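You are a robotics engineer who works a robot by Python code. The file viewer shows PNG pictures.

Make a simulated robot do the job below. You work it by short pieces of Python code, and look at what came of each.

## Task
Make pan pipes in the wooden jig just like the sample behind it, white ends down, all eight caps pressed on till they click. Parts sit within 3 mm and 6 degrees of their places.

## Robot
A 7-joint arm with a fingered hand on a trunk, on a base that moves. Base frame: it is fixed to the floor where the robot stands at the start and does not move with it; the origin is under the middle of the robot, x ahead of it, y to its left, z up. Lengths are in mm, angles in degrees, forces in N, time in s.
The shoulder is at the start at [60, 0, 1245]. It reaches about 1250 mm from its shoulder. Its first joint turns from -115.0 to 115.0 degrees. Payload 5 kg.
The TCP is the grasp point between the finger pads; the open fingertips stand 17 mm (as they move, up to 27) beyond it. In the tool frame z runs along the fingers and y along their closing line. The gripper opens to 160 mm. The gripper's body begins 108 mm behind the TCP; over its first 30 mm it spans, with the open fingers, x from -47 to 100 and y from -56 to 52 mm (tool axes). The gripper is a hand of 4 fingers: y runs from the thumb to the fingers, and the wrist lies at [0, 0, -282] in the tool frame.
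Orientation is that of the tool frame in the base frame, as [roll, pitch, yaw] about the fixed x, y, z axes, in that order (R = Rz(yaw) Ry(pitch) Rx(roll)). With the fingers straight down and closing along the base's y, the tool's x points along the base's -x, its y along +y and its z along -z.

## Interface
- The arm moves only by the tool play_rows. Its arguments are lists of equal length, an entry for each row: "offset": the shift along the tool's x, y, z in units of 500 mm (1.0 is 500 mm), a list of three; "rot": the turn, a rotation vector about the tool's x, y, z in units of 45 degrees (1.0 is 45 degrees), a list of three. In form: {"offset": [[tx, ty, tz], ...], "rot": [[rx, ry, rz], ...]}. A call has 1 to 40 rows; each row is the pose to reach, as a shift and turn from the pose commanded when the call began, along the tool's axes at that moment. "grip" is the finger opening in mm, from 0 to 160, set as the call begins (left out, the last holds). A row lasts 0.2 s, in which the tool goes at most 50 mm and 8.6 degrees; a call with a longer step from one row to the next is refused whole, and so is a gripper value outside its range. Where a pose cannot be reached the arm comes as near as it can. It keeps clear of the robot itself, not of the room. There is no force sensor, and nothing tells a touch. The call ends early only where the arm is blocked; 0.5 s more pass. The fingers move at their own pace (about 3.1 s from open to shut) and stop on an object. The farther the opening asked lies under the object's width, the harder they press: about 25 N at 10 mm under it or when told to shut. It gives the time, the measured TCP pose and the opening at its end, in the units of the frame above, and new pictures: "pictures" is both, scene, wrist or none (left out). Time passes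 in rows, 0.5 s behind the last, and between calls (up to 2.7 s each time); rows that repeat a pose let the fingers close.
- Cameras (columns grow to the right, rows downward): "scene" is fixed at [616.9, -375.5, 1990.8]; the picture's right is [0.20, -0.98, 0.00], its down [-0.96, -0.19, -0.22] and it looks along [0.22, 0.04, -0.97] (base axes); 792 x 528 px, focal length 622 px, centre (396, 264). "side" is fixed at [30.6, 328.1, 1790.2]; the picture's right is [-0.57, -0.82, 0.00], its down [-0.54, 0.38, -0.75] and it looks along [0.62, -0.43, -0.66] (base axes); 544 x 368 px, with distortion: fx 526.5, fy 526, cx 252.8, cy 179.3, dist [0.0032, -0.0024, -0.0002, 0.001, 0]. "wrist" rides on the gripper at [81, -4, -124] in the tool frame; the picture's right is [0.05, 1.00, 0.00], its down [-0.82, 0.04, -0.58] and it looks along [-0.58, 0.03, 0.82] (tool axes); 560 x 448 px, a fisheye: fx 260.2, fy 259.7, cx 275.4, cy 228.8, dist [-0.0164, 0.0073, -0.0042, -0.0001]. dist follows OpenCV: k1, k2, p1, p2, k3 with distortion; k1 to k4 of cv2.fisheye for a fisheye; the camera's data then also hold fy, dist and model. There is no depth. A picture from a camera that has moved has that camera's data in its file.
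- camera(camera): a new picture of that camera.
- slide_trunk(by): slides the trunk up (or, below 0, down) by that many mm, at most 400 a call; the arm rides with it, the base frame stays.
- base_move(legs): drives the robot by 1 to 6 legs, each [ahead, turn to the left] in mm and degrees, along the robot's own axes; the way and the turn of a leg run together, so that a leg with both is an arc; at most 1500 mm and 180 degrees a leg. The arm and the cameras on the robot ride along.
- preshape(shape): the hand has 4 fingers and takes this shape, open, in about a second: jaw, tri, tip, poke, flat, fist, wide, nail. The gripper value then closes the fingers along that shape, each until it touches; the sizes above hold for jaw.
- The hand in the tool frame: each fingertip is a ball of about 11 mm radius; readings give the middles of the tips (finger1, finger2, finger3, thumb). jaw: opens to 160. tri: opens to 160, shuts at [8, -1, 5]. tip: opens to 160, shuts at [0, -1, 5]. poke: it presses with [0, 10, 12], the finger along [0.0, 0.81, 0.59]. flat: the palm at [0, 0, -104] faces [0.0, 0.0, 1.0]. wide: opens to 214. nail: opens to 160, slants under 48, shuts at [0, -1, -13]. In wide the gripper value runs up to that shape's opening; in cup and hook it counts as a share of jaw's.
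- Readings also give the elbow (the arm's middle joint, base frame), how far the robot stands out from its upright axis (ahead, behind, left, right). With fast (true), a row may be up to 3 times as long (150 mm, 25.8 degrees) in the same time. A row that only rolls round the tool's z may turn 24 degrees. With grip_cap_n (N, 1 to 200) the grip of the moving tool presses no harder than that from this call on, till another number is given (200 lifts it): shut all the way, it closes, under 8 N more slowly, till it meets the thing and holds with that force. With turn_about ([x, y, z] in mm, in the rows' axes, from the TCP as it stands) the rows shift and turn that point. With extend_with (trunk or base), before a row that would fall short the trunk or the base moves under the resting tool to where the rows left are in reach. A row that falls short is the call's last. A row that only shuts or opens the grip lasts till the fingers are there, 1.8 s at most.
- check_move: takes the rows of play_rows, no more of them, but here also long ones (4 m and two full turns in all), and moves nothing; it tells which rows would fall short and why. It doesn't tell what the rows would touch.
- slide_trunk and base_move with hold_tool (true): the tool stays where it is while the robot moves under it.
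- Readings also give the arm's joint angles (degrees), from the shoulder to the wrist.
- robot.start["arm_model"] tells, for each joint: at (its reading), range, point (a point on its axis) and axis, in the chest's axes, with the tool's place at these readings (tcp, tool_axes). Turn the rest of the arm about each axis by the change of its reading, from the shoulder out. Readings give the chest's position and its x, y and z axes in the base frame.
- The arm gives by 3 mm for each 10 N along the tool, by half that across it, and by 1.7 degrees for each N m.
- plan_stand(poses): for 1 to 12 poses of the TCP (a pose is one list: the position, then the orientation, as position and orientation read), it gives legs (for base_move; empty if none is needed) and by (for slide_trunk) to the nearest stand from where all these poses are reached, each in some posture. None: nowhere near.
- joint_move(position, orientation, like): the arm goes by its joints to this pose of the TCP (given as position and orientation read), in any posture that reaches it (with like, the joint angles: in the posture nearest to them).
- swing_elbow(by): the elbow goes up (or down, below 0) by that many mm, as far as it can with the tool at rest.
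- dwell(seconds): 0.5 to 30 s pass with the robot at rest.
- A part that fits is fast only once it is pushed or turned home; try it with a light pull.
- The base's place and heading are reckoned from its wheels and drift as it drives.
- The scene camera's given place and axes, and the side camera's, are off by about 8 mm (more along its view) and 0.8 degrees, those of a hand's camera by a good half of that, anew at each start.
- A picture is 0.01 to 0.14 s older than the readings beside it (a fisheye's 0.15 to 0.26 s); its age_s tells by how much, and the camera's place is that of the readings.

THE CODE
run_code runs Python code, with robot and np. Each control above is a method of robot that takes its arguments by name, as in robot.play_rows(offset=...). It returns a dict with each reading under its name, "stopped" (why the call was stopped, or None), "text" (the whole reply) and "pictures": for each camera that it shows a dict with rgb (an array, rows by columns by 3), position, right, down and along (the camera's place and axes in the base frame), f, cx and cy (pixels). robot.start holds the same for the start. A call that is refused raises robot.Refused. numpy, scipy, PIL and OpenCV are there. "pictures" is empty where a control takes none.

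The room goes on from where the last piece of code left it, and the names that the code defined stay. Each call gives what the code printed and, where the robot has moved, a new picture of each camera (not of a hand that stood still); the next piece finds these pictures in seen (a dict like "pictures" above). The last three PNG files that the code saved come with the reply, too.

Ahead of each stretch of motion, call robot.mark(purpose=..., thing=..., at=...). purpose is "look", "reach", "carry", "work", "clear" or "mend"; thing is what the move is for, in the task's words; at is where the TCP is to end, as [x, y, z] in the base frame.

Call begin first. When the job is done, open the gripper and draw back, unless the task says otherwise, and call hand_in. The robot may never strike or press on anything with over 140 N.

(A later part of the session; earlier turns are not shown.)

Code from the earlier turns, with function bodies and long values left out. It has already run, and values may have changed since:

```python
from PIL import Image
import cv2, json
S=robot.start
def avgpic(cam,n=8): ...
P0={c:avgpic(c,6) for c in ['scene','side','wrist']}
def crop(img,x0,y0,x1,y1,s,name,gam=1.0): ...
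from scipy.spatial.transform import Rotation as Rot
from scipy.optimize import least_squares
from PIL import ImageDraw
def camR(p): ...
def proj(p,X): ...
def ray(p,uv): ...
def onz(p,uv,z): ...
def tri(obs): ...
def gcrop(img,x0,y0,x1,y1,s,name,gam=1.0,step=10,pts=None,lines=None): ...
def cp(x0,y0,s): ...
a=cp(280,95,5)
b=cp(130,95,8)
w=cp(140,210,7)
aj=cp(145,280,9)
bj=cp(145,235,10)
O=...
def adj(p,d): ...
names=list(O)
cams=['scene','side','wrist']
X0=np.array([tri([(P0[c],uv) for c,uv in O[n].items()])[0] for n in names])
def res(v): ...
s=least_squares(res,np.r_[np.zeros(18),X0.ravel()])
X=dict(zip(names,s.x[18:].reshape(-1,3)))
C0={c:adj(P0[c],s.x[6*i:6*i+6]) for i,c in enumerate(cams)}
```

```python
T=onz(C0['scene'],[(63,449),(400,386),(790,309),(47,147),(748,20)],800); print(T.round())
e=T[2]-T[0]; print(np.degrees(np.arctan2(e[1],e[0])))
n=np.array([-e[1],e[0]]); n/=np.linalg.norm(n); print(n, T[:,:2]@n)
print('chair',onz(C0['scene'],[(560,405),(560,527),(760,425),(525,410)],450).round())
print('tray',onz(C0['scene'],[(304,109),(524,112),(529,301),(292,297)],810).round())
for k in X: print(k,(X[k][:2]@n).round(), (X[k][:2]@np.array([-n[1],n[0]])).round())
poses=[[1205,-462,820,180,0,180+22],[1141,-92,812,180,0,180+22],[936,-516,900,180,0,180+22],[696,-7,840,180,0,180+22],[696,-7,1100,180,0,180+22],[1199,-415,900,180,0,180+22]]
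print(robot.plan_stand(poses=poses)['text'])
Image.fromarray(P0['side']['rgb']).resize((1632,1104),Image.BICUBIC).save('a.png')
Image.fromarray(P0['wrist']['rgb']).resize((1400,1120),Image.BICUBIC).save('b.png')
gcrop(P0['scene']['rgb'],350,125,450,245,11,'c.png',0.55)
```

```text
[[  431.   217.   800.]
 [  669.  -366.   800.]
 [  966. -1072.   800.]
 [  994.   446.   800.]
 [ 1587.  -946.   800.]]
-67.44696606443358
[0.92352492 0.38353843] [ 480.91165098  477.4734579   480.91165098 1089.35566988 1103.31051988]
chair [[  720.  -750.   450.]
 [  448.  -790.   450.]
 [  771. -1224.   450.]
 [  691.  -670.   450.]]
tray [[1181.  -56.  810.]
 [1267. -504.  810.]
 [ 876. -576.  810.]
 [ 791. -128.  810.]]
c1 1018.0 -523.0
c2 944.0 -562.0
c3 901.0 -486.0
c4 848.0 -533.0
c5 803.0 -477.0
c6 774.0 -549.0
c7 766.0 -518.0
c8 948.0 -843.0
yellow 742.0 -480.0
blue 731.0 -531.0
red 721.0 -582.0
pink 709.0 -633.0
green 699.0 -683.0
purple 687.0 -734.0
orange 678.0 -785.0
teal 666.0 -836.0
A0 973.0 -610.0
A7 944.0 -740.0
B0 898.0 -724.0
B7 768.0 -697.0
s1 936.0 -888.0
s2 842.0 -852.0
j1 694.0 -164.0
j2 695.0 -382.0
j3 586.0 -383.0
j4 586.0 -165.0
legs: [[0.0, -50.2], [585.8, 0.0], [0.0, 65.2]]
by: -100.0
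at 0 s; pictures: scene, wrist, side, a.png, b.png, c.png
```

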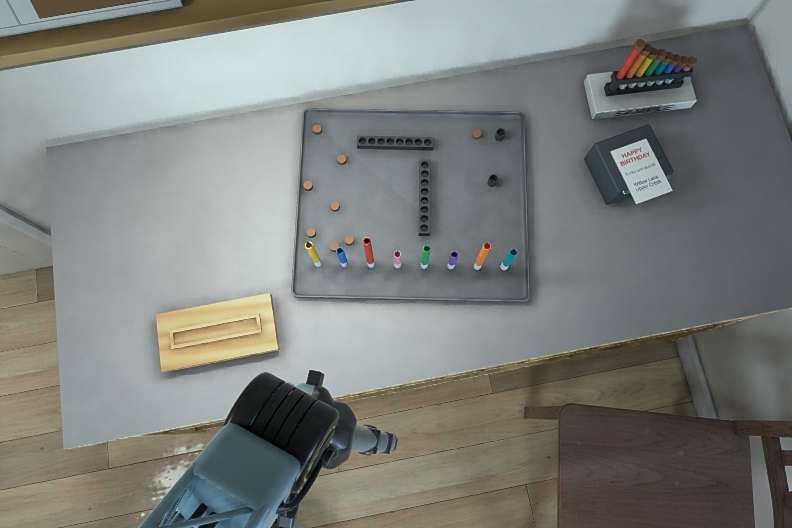

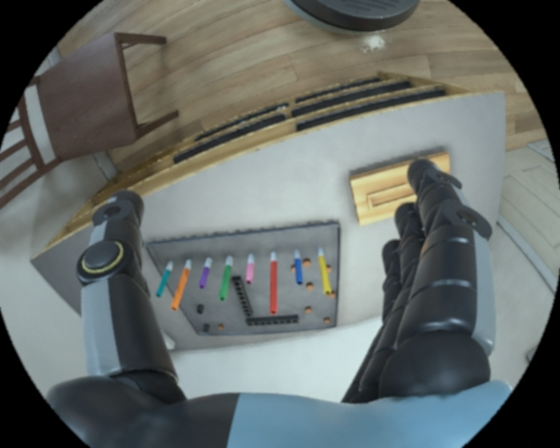

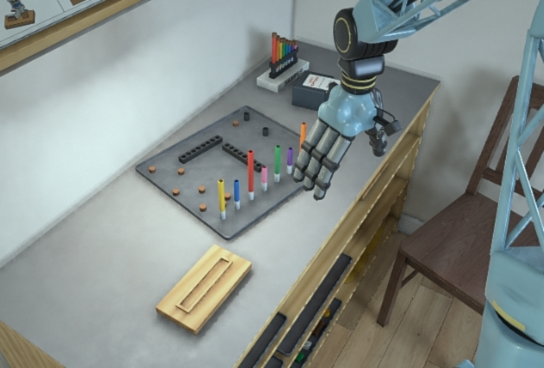

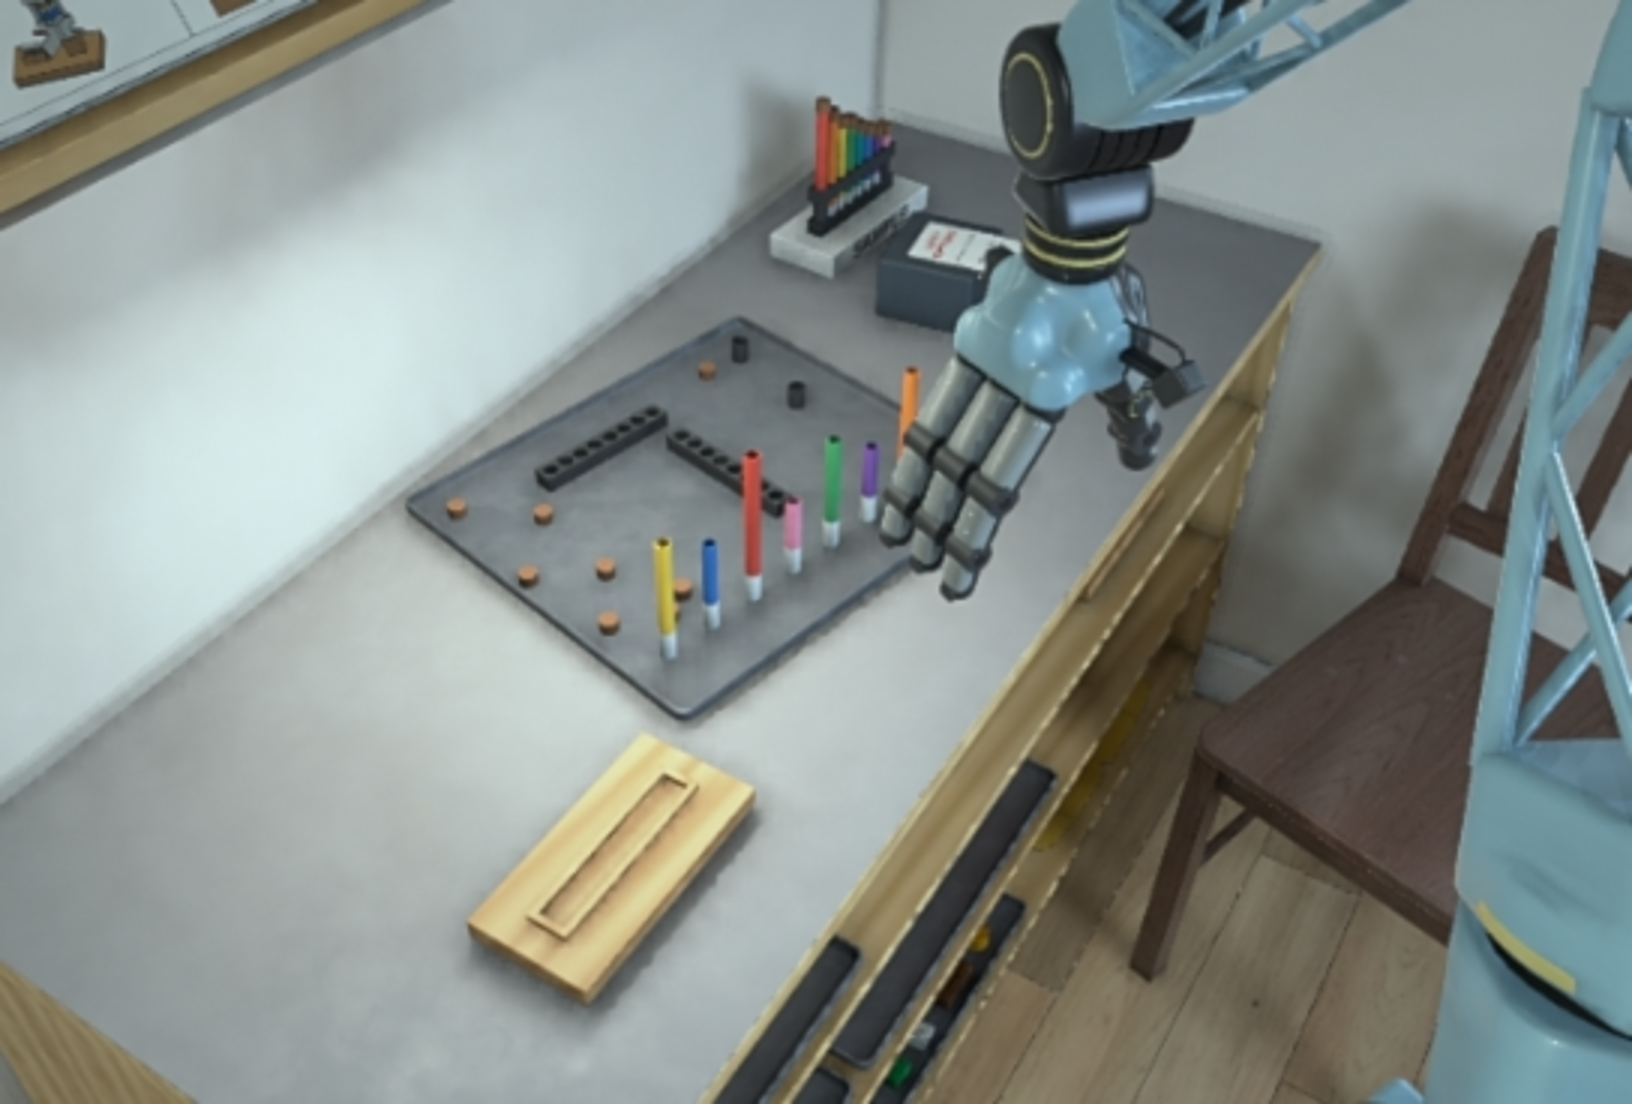

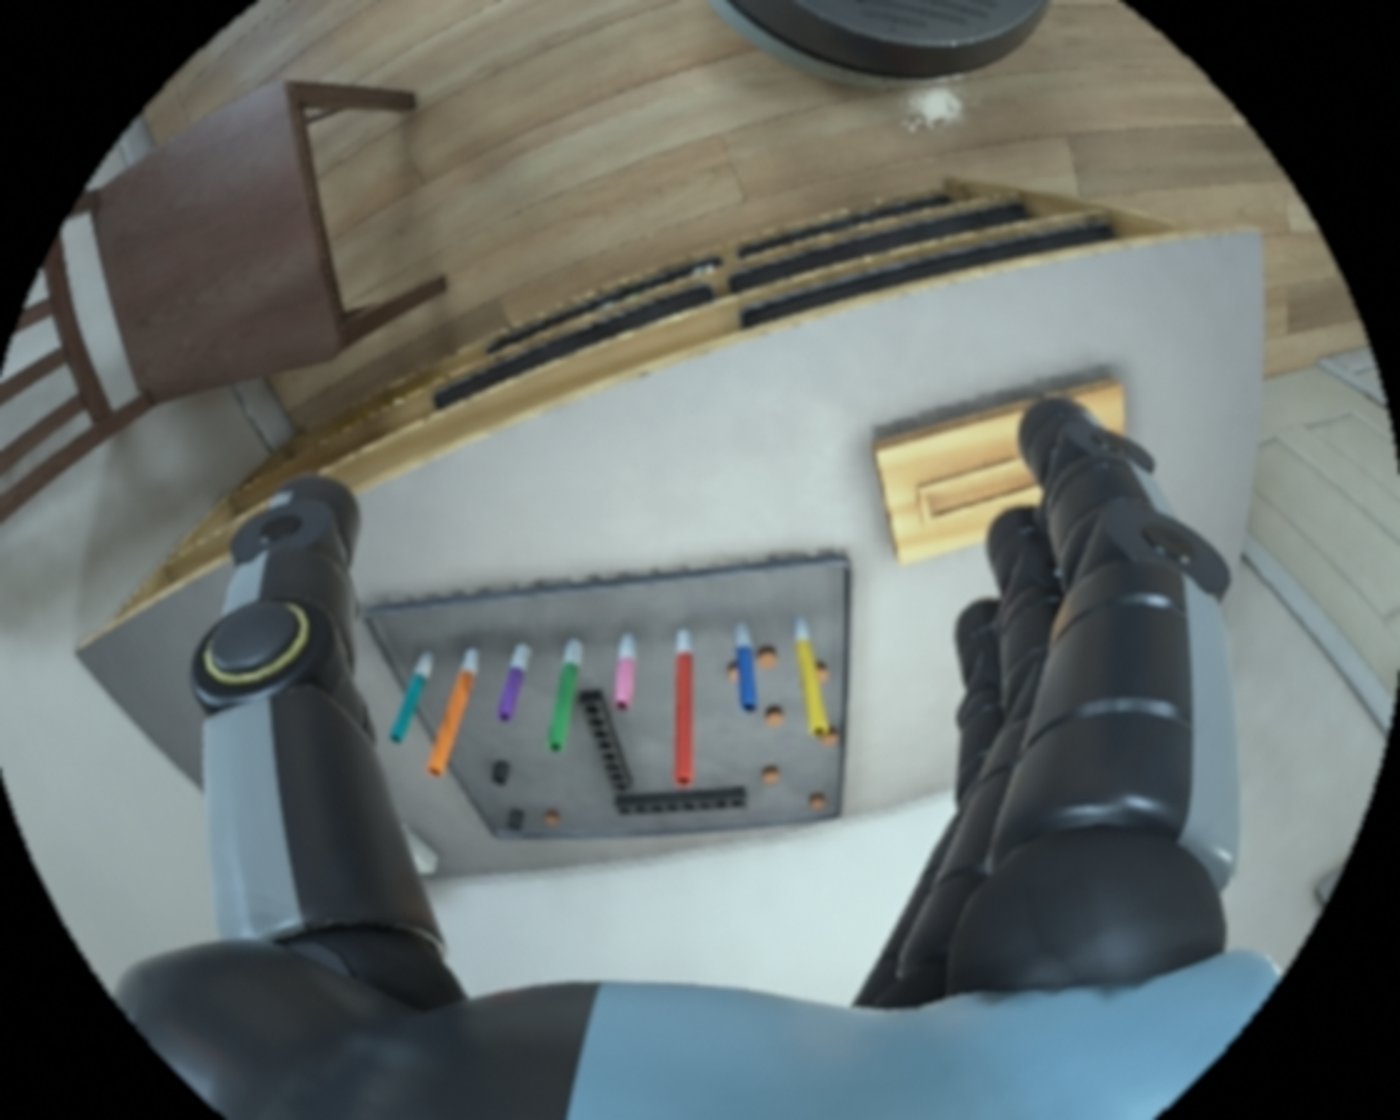

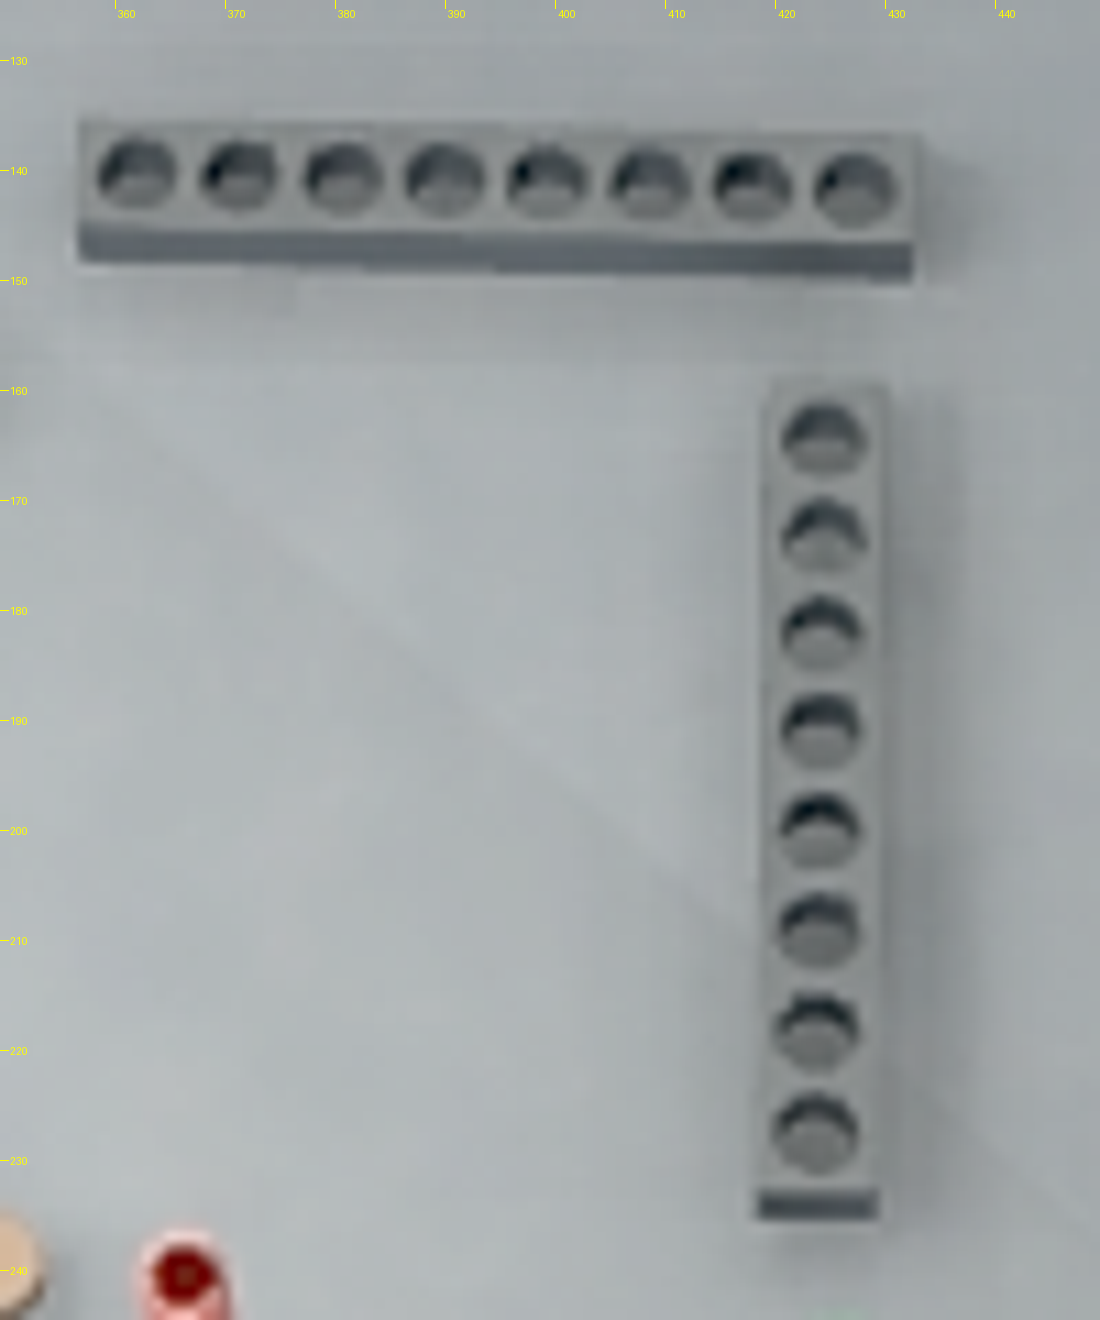

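```python
AM=S['arm_model']; q0=np.array(AM['at']); QR=np.array(AM['range'])
def fk(q):
    R=np.eye(3); t=np.zeros(3); pts=[]
    for i in range(7):
        ax=np.array(AM['axis'][i]); p=np.array(AM['point'][i]); pts.append(R@p+t)
        Ri=Rot.from_rotvec(ax/np.linalg.norm(ax)*np.radians(q[i]-q0[i])).as_matrix()
        t=R@(p-Ri@p)+t; R=R@Ri
    return R@np.array(AM['tcp'])+t, R@np.array(AM['tool_axes']).T, np.array(pts)
def Rdown(xdir):
    return Rot.from_euler('xyz',[180,0,xdir],degrees=True).as_matrix()
def ik(pw,Rw,stand,qi,zc=1245):
    Rb=Rot.from_euler('z',stand[2],degrees=True).as_matrix(); p=Rb.T@(np.array(pw)-[stand[0],stand[1],zc]); R=Rb.T@Rw
    def f(q):
        a,b,_=fk(q); return np.r_[a-p,300*Rot.from_matrix(b@R.T).as_rotvec(),0.01*(q-qi)]
    s=least_squares(f,np.clip(qi,QR[:,0]+1,QR[:,1]-1),bounds=(QR[:,0],QR[:,1])); return s.x,np.abs(s.fun[:6]).max()
nv=np.array([n[0],n[1],0]); tv=np.array([-n[1],n[0],0])
for stn,stt,h in [(90,-480,15),(110,-480,15),(90,-430,10)]:
    b=stn*nv+stt*tv; st=(b[0],b[1],h); print('stand',np.round(st))
    for nm,p,xd in [('s1',[1205,-462,820],130),('c1',[1141,-92,812],190),('A',[1144,-255,812],100),('B',[1040,-337,812],190),('teal',[936,-516,900],101),('jig',[696,-7,840],112.5),('jigh',[670,55,1060],112.5)]:
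        q,e=ik(p,Rdown(xd),st,np.array([0,45,0,80,0,50,0.])); print(nm,q.round(),round(e,1))
for z in (100,200,300):
    print(z,onz(C0['wrist'],np.array([(713,0),(800,65),(900,80),(1000,55),(1047,0)])/2.5,z).round()[:,:2].tolist())
def onn(p,uv,nn):
    d=ray(p,uv); o=np.asarray(p['position']); return o+d*((nn-o@nv)/(d@nv))[:,None]
for nn in(1100,1060): print(onn(C0['scene'],[(0,70),(415,0)],nn).round(),onn(C0['side'],[(0,76),(150,0)],nn).round())
```

```text
stand [ 267. -409.   15.]
s1 [ 22.  73.   5.  54.  -6.  53. -41.] 0.0
c1 [  2.  73.  15.  58. -19.  51. -70.] 0.0
A [ 5. 68. -1. 68.  1. 44. -1.] 0.0
B [ 24.  60.  19.  91. -30.  33. -73.] 0.0
teal [ 28.  44.   2. 109.  -2.  27. -20.] 0.0
jig [-33.  46.  -2. 121.   7.  13.  17.] 0.0
jigh [-33.  25.   5. 117.  -4.  38.  33.] 0.0
stand [ 286. -401.   15.]
s1 [ 23.  71.   6.  59.  -7.  50. -41.] 0.0
c1 [  3.  71.  16.  63. -20.  48. -69.] 0.0
A [ 5. 66. -1. 73.  1. 42. -1.] 0.0
B [ 24.  59.  19.  95. -32.  32. -72.] 0.0
teal [ 29.  43.   2. 112.  -3.  25. -21.] 0.0
jig [-34.  45.  -2. 123.   8.  11.  17.] 0.0
jigh [-34.  24.   6. 120.  -4.  37.  34.] 0.0
stand [ 248. -363.   10.]
s1 [ 19.  77.   5.  47.  -6.  57. -44.] 0.0
c1 [ -0.  74.  16.  57. -19.  52. -73.] 0.0
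A [ 3. 69.  0. 65. -0. 46. -3.] 0.0
B [ 22.  61.  19.  88. -30.  35. -77.] 0.0
teal [ 27.  46.   2. 105.  -4.  29. -23.] 0.0
jig [-33.  45.  -1. 123.   5.  12.  14.] 0.0
jigh [-32.  23.   7. 120.  -5.  37.  30.] 0.0
100 [[178.0, -255.0], [288.0, -107.0], [285.0, 66.0], [186.0, 248.0], [35.0, 338.0]]
200 [[206.0, -257.0], [306.0, -121.0], [304.0, 37.0], [213.0, 203.0], [75.0, 285.0]]
300 [[234.0, -259.0], [324.0, -136.0], [322.0, 7.0], [241.0, 158.0], [116.0, 232.0]]
[[1028.  392. 1058.]
 [1299. -260. 1059.]] [[1102.  215. 1234.]
 [1279. -211. 1234.]]
[[1004.  347. 1113.]
 [1259. -267. 1114.]] [[1057.  220. 1257.]
 [1226. -188. 1258.]]
at 0 s; pictures: none, as the robot has not moved
```

```python
P0['scene']=avgpic('scene',12); P0['side']=avgpic('side',12)
def brief(r):
    print({k:r[k] for k in ('stopped','time_s','position','orientation','finger_gap','joint angles','elbow') if k in r})
robot.mark(purpose='reach',thing='lower bar',at=[900,-517,1020])
r=robot.base_move(legs=[[150,-70],[320,0],[60,85]]); print(r['text'])
if r['stopped'] is None:
    r=robot.slide_trunk(by=-110); print(r['text'])
```

```text
time_s: 9.2
position: [892.2, -528.6, 1129.4]
orientation: [180.0, 0.0, -166.3]
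finger_gap: 160.1
shape: jaw
fingertips: [[30.3, 89.9, 5.9], [0.4, 89.4, 5.6], [-29.8, 89.6, 6.4], [0.2, -92.4, 3.9]]
joint angles: [48.0, 22.7, 25.0, 112.2, -12.8, 47.7, -105.9]
elbow: [523.0, -502.8, 1688.3]
trunk travel left (down, up): [-600.0, 390.0]
robot x, y, heading: [266.9, -405.2, 13.6]
stands out: [643.0, 310.0, 350.0, 377.0]
chest position: [267.4, -402.9, 1243.9]
chest axes: [[0.9716, 0.2365, -0.0003], [-0.2365, 0.9716, 0.0002], [0.0003, -0.0001, 1.0]]
time_s: 11.1
position: [893.4, -527.4, 1020.2]
orientation: [180.0, 0.0, -166.4]
finger_gap: 160.1
shape: jaw
fingertips: [[30.3, 89.9, 5.9], [0.4, 89.4, 5.6], [-29.8, 89.6, 6.4], [0.2, -92.4, 3.9]]
joint angles: [47.9, 22.7, 25.0, 112.2, -12.8, 47.7, -105.9]
elbow: [527.0, -502.9, 1579.8]
trunk travel left (down, up): [-490.0, 500.0]
robot x, y, heading: [266.9, -405.2, 13.5]
stands out: [643.0, 310.0, 350.0, 376.0]
chest position: [265.4, -404.3, 1136.4]
chest axes: [[0.9719, 0.2354, -0.0002], [-0.2354, 0.9719, 0.0002], [0.0002, -0.0001, 1.0]]
at 11 s; pictures: scene, wrist, side
```

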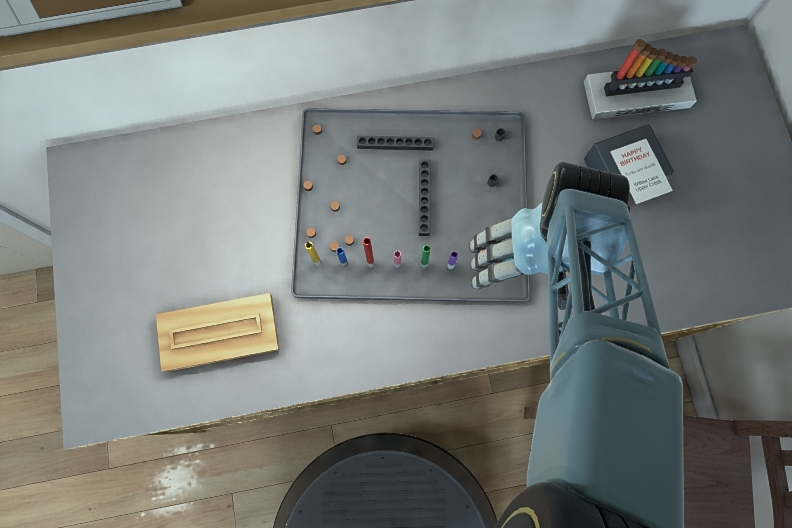

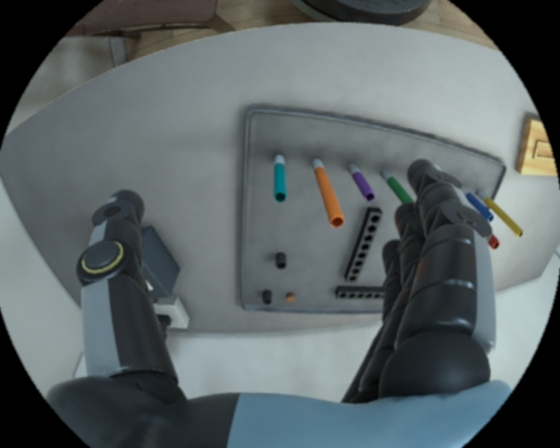

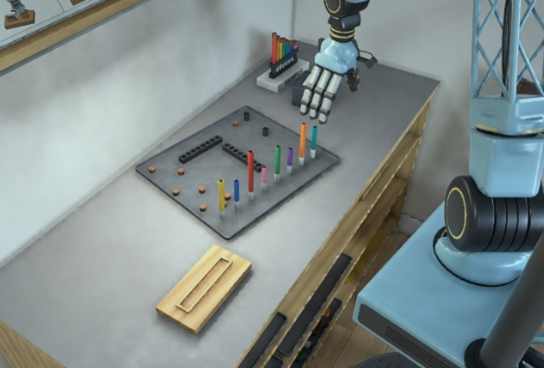

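```python
VW=[]  # wrist views
def snap(tag,n=12):
    p=avgpic('wrist',n); r=robot.camera(camera='wrist'); p['r']={k:v for k,v in r.items() if k not in('pictures','text')}; p['tag']=tag; VW.append(p); return p
p=snap('stand'); print(p['r']); print({k:v for k,v in p.items() if k not in('rgb','r')})
gcrop(p['rgb'],255,140,425,315,7,'a.png',0.8)
gcrop(p['rgb'],260,145,390,235,11,'b.png',0.9)
P1={c:avgpic(c,8) for c in('scene','side')}
gcrop(P1['side']['rgb'],210,115,325,225,11,'c.png',0.9)
```

```text
{'stopped': None, 'taken': ''}
{'position': array([ 814.5, -552.2, 1142.4]), 'right': array([-2.859e-01,  9.582e-01,  9.000e-04]), 'down': array([0.7832, 0.2332, 0.5763]), 'along': array([ 0.552 ,  0.1654, -0.8172]), 'f': 260.2, 'cx': 275.4, 'cy': 228.8, 'fy': 259.7, 'dist': array([-0.0164,  0.0073, -0.0042, -0.0001]), 'model': 'fisheye', 'age_s': 0.243, 'sd': np.float64(5.762630345429486), 'tag': 'stand'}
at 11 s; pictures: a.png, b.png, c.png
```

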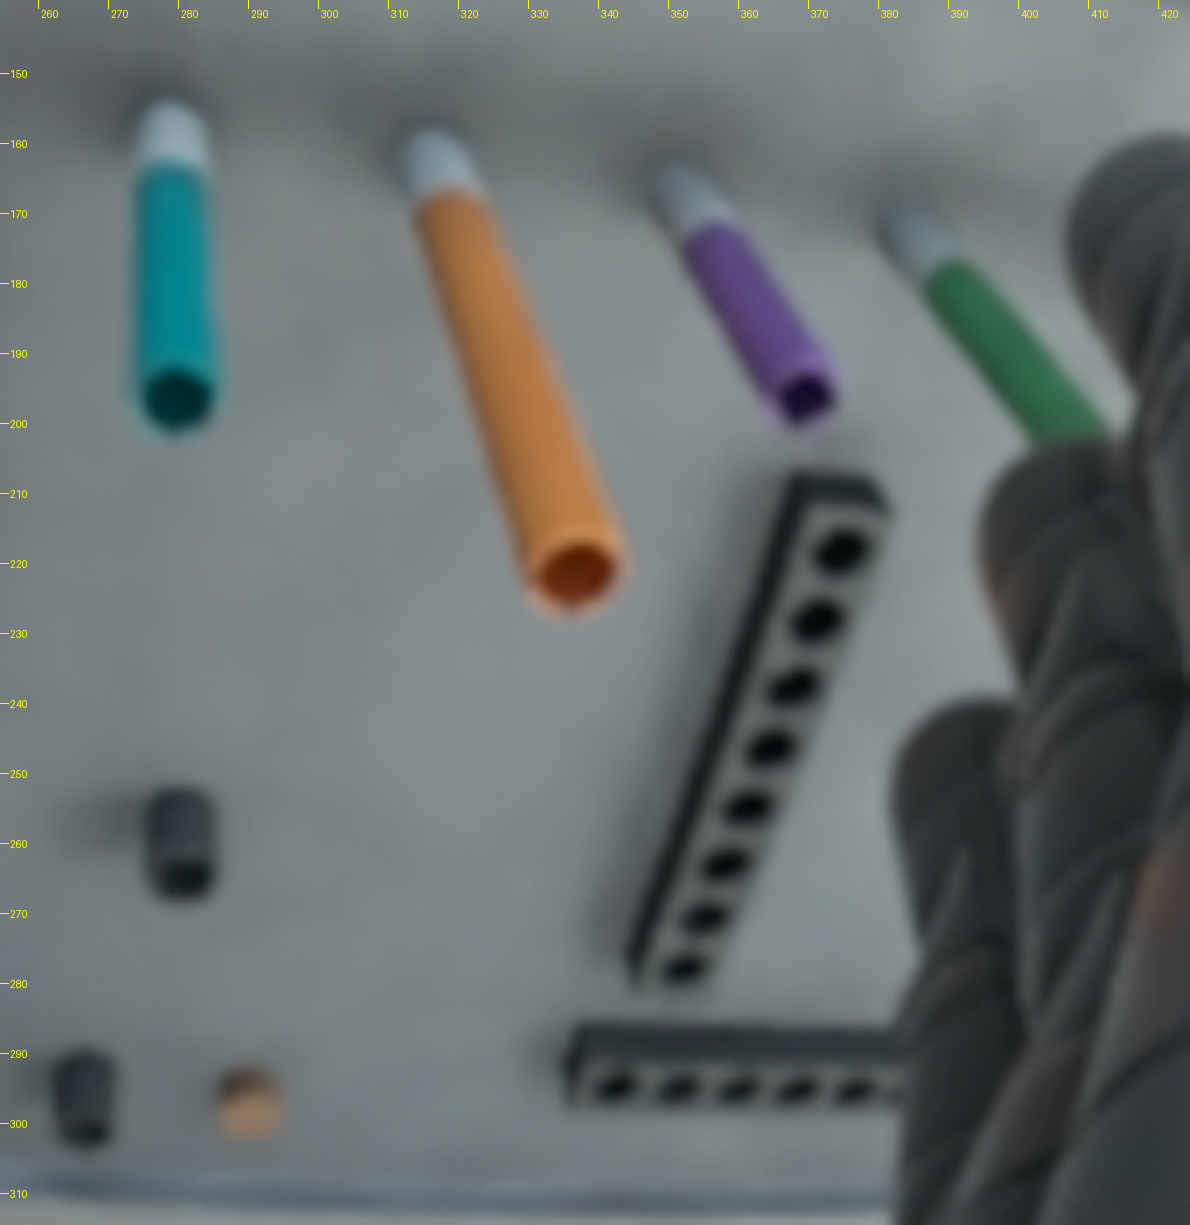

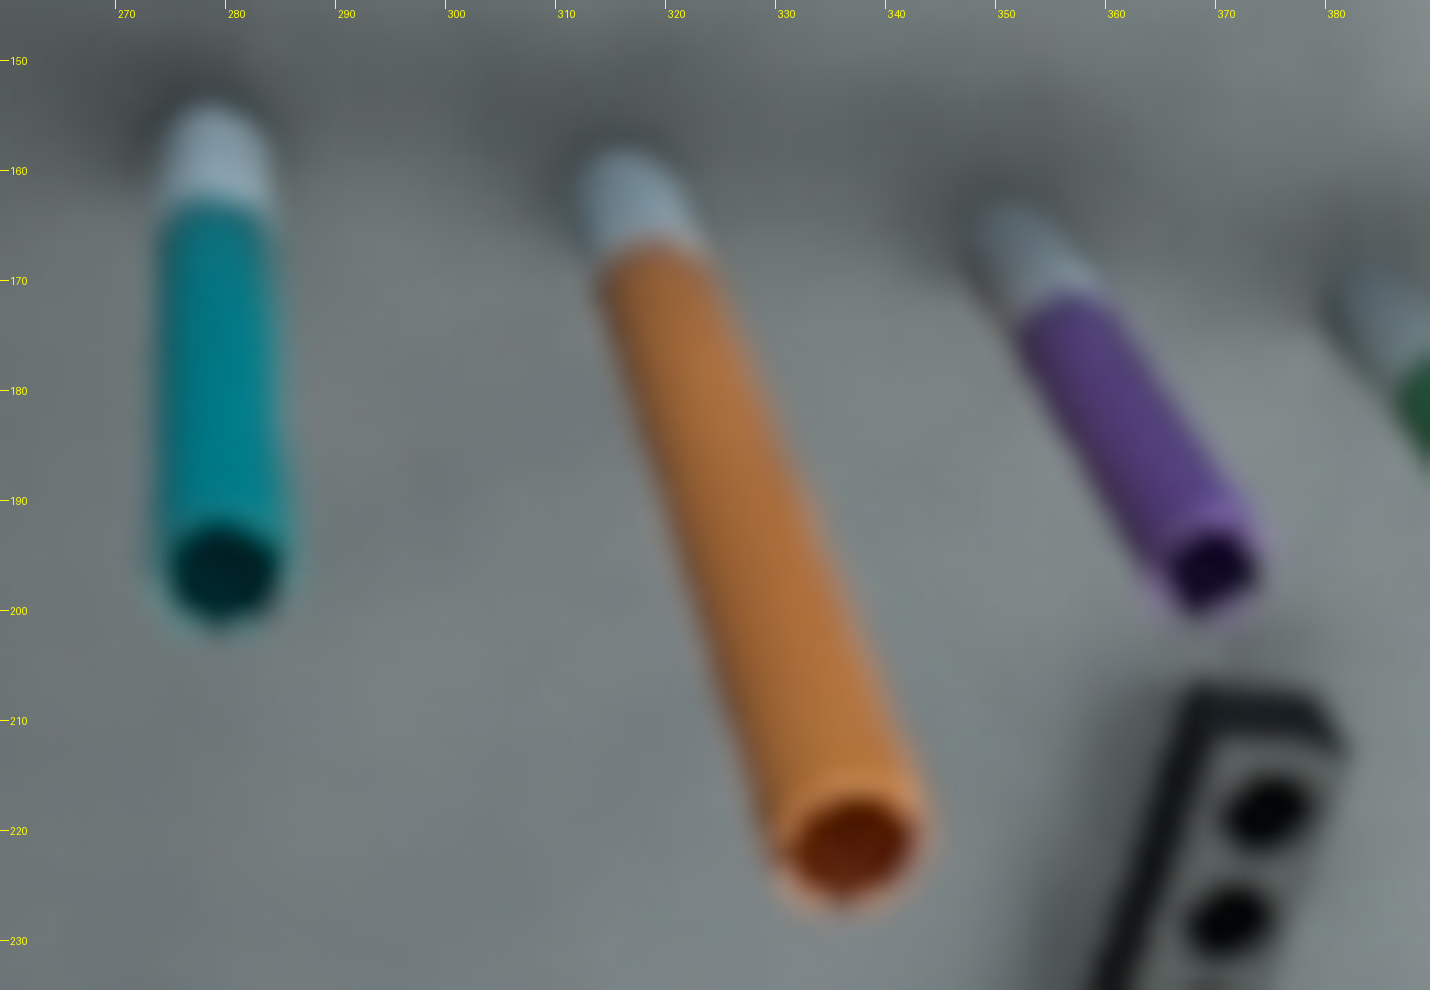

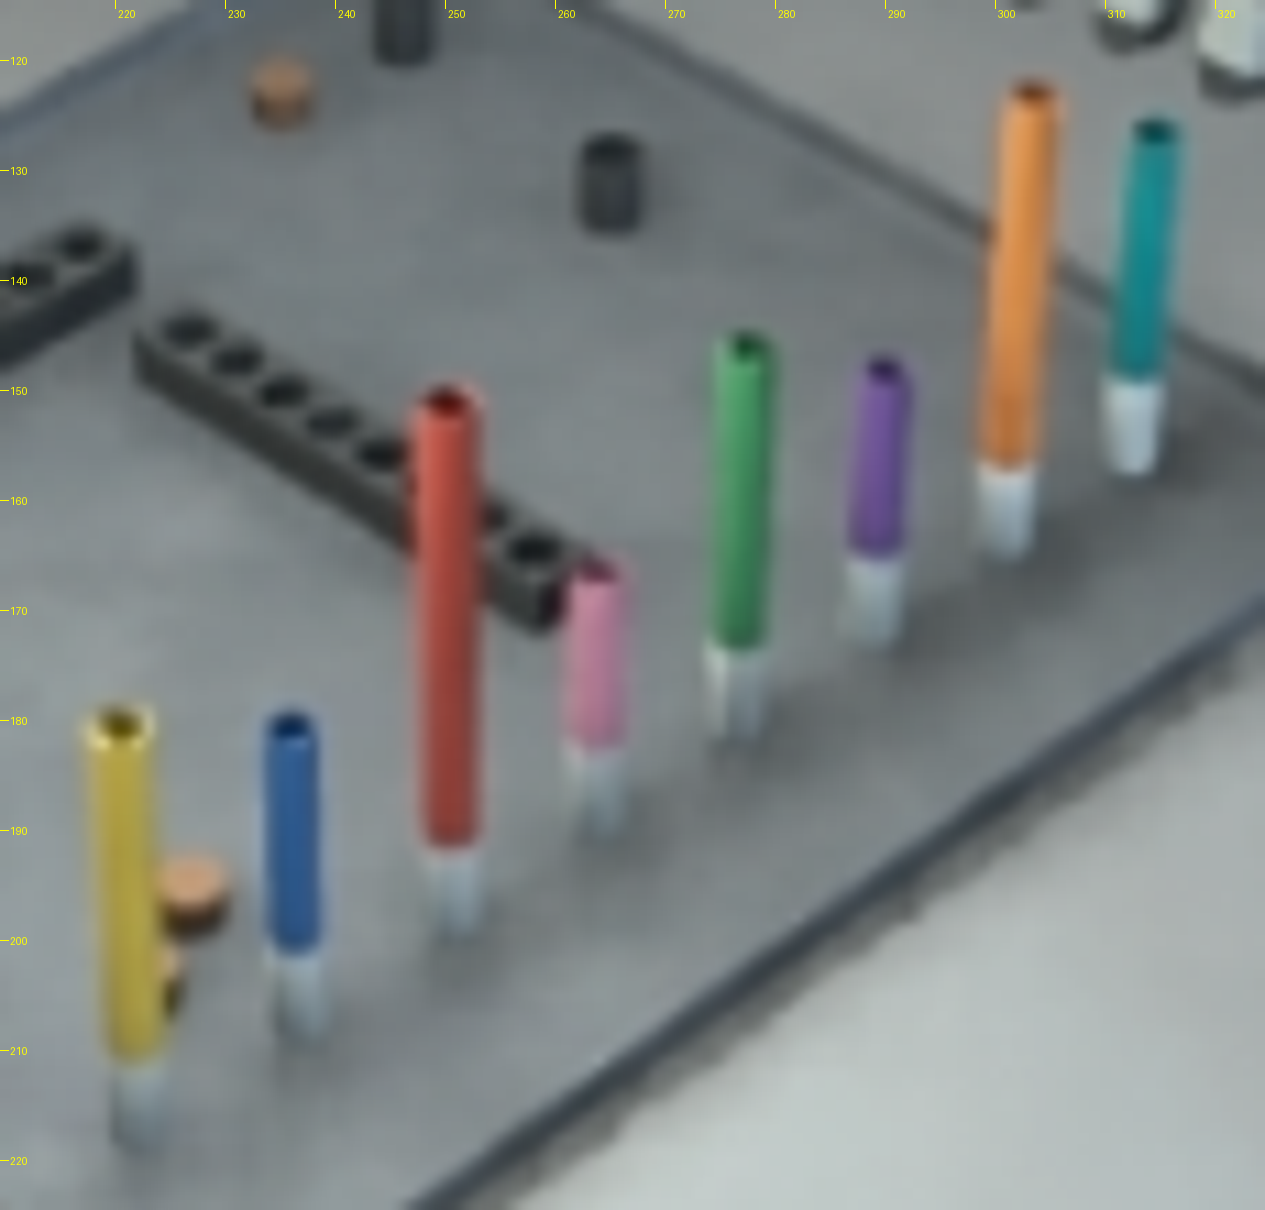

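```python
print({k:v for k,v in seen['wrist'].items() if k!='rgb'})
ims=[]
for i in range(6):
    r=robot.camera(camera='wrist'); q=r['pictures']['wrist']; print(q['position'],q['right'],q['along'],q['rgb'].mean().round(1)); ims.append(q['rgb'].astype(float))
print(r['text'])
g=[im.mean(2)[140:300,255:380].astype(np.float32) for im in ims]
for i in range(1,6): print(cv2.phaseCorrelate(g[0],g[i]))
r=robot.check_move(offset=[[0,0,0.01]],rot=[[0,0,0]]); print(r['text'])
Image.fromarray(np.clip(np.std(ims,0)*15,0,255).astype(np.uint8)).save('a.png')
```

```text
{'position': array([ 814.5, -552.2, 1142.4]), 'right': array([-2.859e-01,  9.582e-01,  9.000e-04]), 'down': array([0.7832, 0.2332, 0.5763]), 'along': array([ 0.552 ,  0.1654, -0.8172]), 'f': 260.2, 'cx': 275.4, 'cy': 228.8, 'fy': 259.7, 'dist': array([-0.0164,  0.0073, -0.0042, -0.0001]), 'model': 'fisheye', 'age_s': 0.243}
[ 814.5 -552.2 1142.4] [-2.859e-01  9.582e-01  9.000e-04] [ 0.552   0.1654 -0.8172] 107.2
[ 814.5 -552.2 1142.4] [-2.859e-01  9.582e-01  9.000e-04] [ 0.552   0.1654 -0.8172] 99.2
[ 814.5 -552.2 1142.4] [-2.859e-01  9.582e-01  9.000e-04] [ 0.552   0.1654 -0.8172] 95.5
[ 814.5 -552.2 1142.4] [-2.859e-01  9.582e-01  9.000e-04] [ 0.552   0.1654 -0.8172] 104.1
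[ 814.5 -552.2 1142.4] [-2.859e-01  9.582e-01  9.000e-04] [ 0.552   0.1654 -0.8172] 99.5
[ 814.5 -552.2 1142.4] [-2.859e-01  9.582e-01  9.000e-04] [ 0.552   0.1654 -0.8172] 98.4
taken
((0.48696029752975534, -0.0034726024801017275), 1.0285400091171264)
((0.5123918565427132, 0.004205846118182421), 1.0218440225601195)
((0.4724796580581696, 0.044094690328122965), 1.0281150482177734)
((0.5108441229349552, -0.01731012017908995), 1.0232024773597717)
((0.51495049996511, -0.028646873579660337), 1.024244352388382)
every row is in reach
fingertips at the last pose, as now bent (base frame): [[842.0, -447.0, 1009.0], [871.0, -440.0, 1009.0], [900.0, -433.0, 1009.0], [914.0, -617.0, 1011.0]]
at 11 s; pictures: scene, wrist, side, a.png
```

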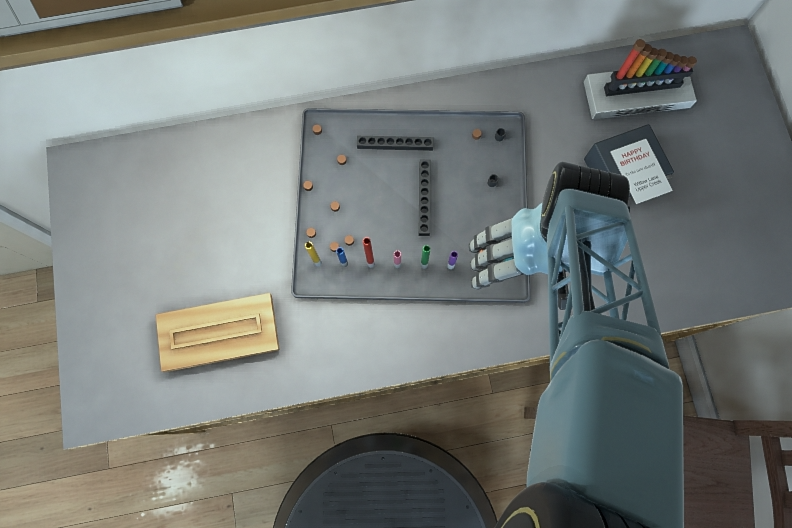

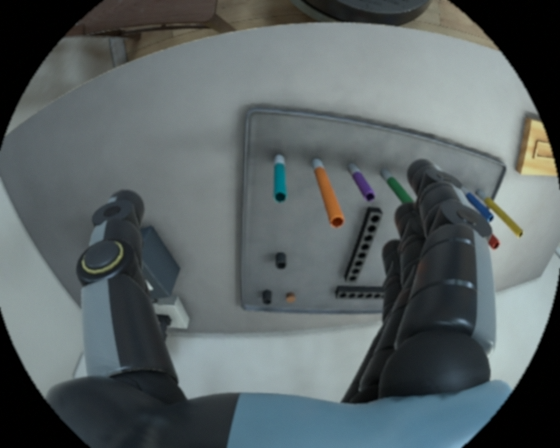

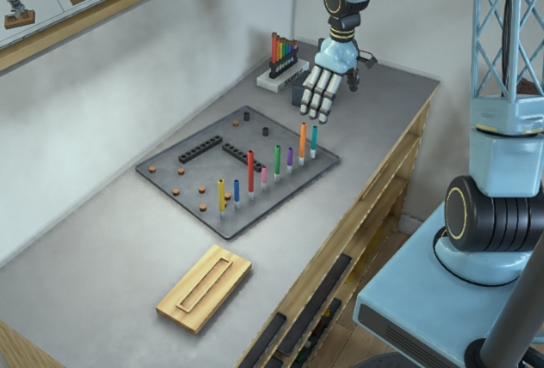

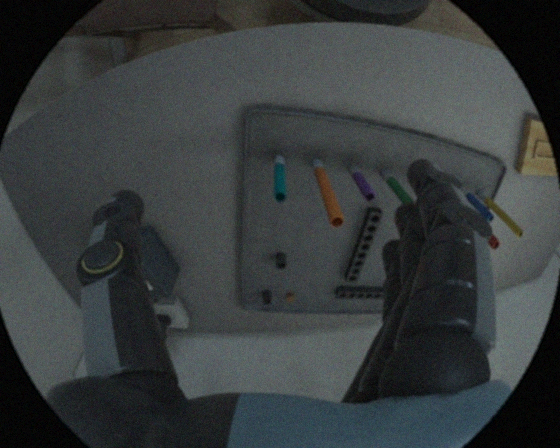

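```python
gcrop(P1['scene']['rgb'],0,0,440,160,3,'a.png',0.9,step=20)
gcrop(P1['side']['rgb'],0,0,200,100,6,'b.png',0.9)
gcrop(P1['scene']['rgb'],455,150,695,350,5,'c.png',0.7,step=20)
w1=cp(255,140,7); b1=cp(210,115,11)
O['teal']['w1']=w1(178,398); O['orange']['w1']=w1(577,574); O['purple']['w1']=w1(805,396)
O['B7']['w1']=w1(841,551); O['B0']['w1']=w1(682,969); O['A7']['w1']=w1(615,1089); O['s2']['w1']=w1(182,876); O['s1']['w1']=w1(86,1131); O['c8']['w1']=w1(250,1112)
O['teal']['side']=b1(1155,131)
Rw0=np.array([[-1,0,0],[0,1,0],[0,0,-1.]])
CT_R=camR(P0['wrist'])@Rw0   # rows: camera axes in tool frame
CT_p=Rw0.T@(P0['wrist']['position']-np.array(S['position']))
def toolpose(p):
    R=camR(p).T@CT_R; U,_,Vt=np.linalg.svd(R); R=U@Vt
    return np.asarray(p['position'])-R@CT_p,R
def wcam(tp,tR,d):
    q={k:P0['wrist'][k] for k in('f','cx','cy','fy','dist','model')}
    Rm=Rot.from_rotvec(np.radians(d[3:6])).as_matrix(); A=(tR@Rm@CT_R.T).T
    q['position']=tp+tR@(CT_p+d[:3]); q['right'],q['down'],q['along']=A; return q
def odo(p,o):
    R=Rot.from_euler('z',o[2],degrees=True).as_matrix(); q=dict(p); c=np.array([267,-405,0])
    q['position']=R@(np.asarray(p['position'])-c)+c+[o[0],o[1],0]
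    for k in('right','down','along'): q[k]=R@np.asarray(p[k])
    return q
def cams_of(v):
    return dict(scene=odo(adj(P0['scene'],v[0:6]),v[18:21]),side=odo(adj(P0['side'],v[6:12]),v[18:21]),wrist=odo(wcam(*toolpose(P0['wrist']),v[12:18]),v[18:21]),w1=wcam(*toolpose(VW[0]),v[12:18]))
def res(v):
    C=cams_of(v); X=v[21:].reshape(-1,3); r=[]
    for n_,x in zip(names,X):
        for c,uv in O[n_].items(): r+=list((proj(C[c],x)[0]-uv)/0.3)
    r+=list(v[:21]/np.array([6,6,6,.6,.6,.6]*2+[3,3,3,.35,.35,.35]+[10,10,1.5]))
    for grp in (['c%d'%i for i in range(1,9)],['j1','j2','j3','j4'],['A0','A7','B0','B7'],['s1','s2']):
        zc=[X[names.index(i)][2] for i in grp]; r+=list((zc-np.mean(zc))/0.3)
    return np.array(r)
s=least_squares(res,np.r_[np.zeros(21),np.array([X[k] for k in names]).ravel()])
print(s.x[:21].round(2),np.sqrt(np.mean(s.fun**2)))
X=dict(zip(names,s.x[21:].reshape(-1,3))); C1=cams_of(s.x); DW=s.x[12:18]
for k in names: print(k,X[k].round(1))
print(toolpose(VW[0]))
```

```text
[ 1.3   0.55 -0.3   0.38 -0.52  0.42 -1.33  3.58  4.   -0.29  0.42  0.13
 -0.01 -1.14  0.93  0.3  -0.11  0.19 -5.27 -1.5   0.35] 0.4070405458359481
c1 [1135.7  -87.8  809.6]
c2 [1082.1 -152.8  809.5]
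c3 [1013.   -99.6  809.5]
c4 [ 982.  -163.2  809.5]
c5 [ 918.5 -129.7  809.6]
c6 [ 919.5 -207.1  809.6]
c7 [ 900.4 -181.8  809.6]
c8 [1195.2 -411.9  809.5]
yellow [ 863.5 -156.5  929.7]
blue [ 872.7 -207.5  897.2]
red [ 883.6 -258.7  964. ]
pink [ 892.8 -310.3  882.5]
green [ 903.  -361.2  923.5]
purple [ 912.4 -412.6  887.1]
orange [ 923.3 -463.4  946.4]
teal [ 932.8 -514.8  908.8]
A0 [1127.5 -185.9  816.2]
A7 [1151.9 -317.4  816.2]
B0 [1102.8 -321.3  816.2]
B7 [ 972.3 -346.6  816.3]
s1 [1202.3 -458.3  822.1]
s2 [1100.9 -461.6  822.1]
j1 [695.  117.5 819.3]
j2 [781.4 -84.1 819.3]
j3 [ 680.8 -126.8  819.2]
j4 [595.4  74.9 819.4]
(array([ 892.11184235, -529.30954988, 1018.38758441]), array([[-9.71562627e-01, -2.36778025e-01, -1.49292934e-03],
       [-2.36778513e-01,  9.71563642e-01,  1.56971038e-04],
       [ 1.41330857e-03,  5.06000783e-04, -9.99998873e-01]]))
at 11 s; pictures: a.png, b.png, c.png
```

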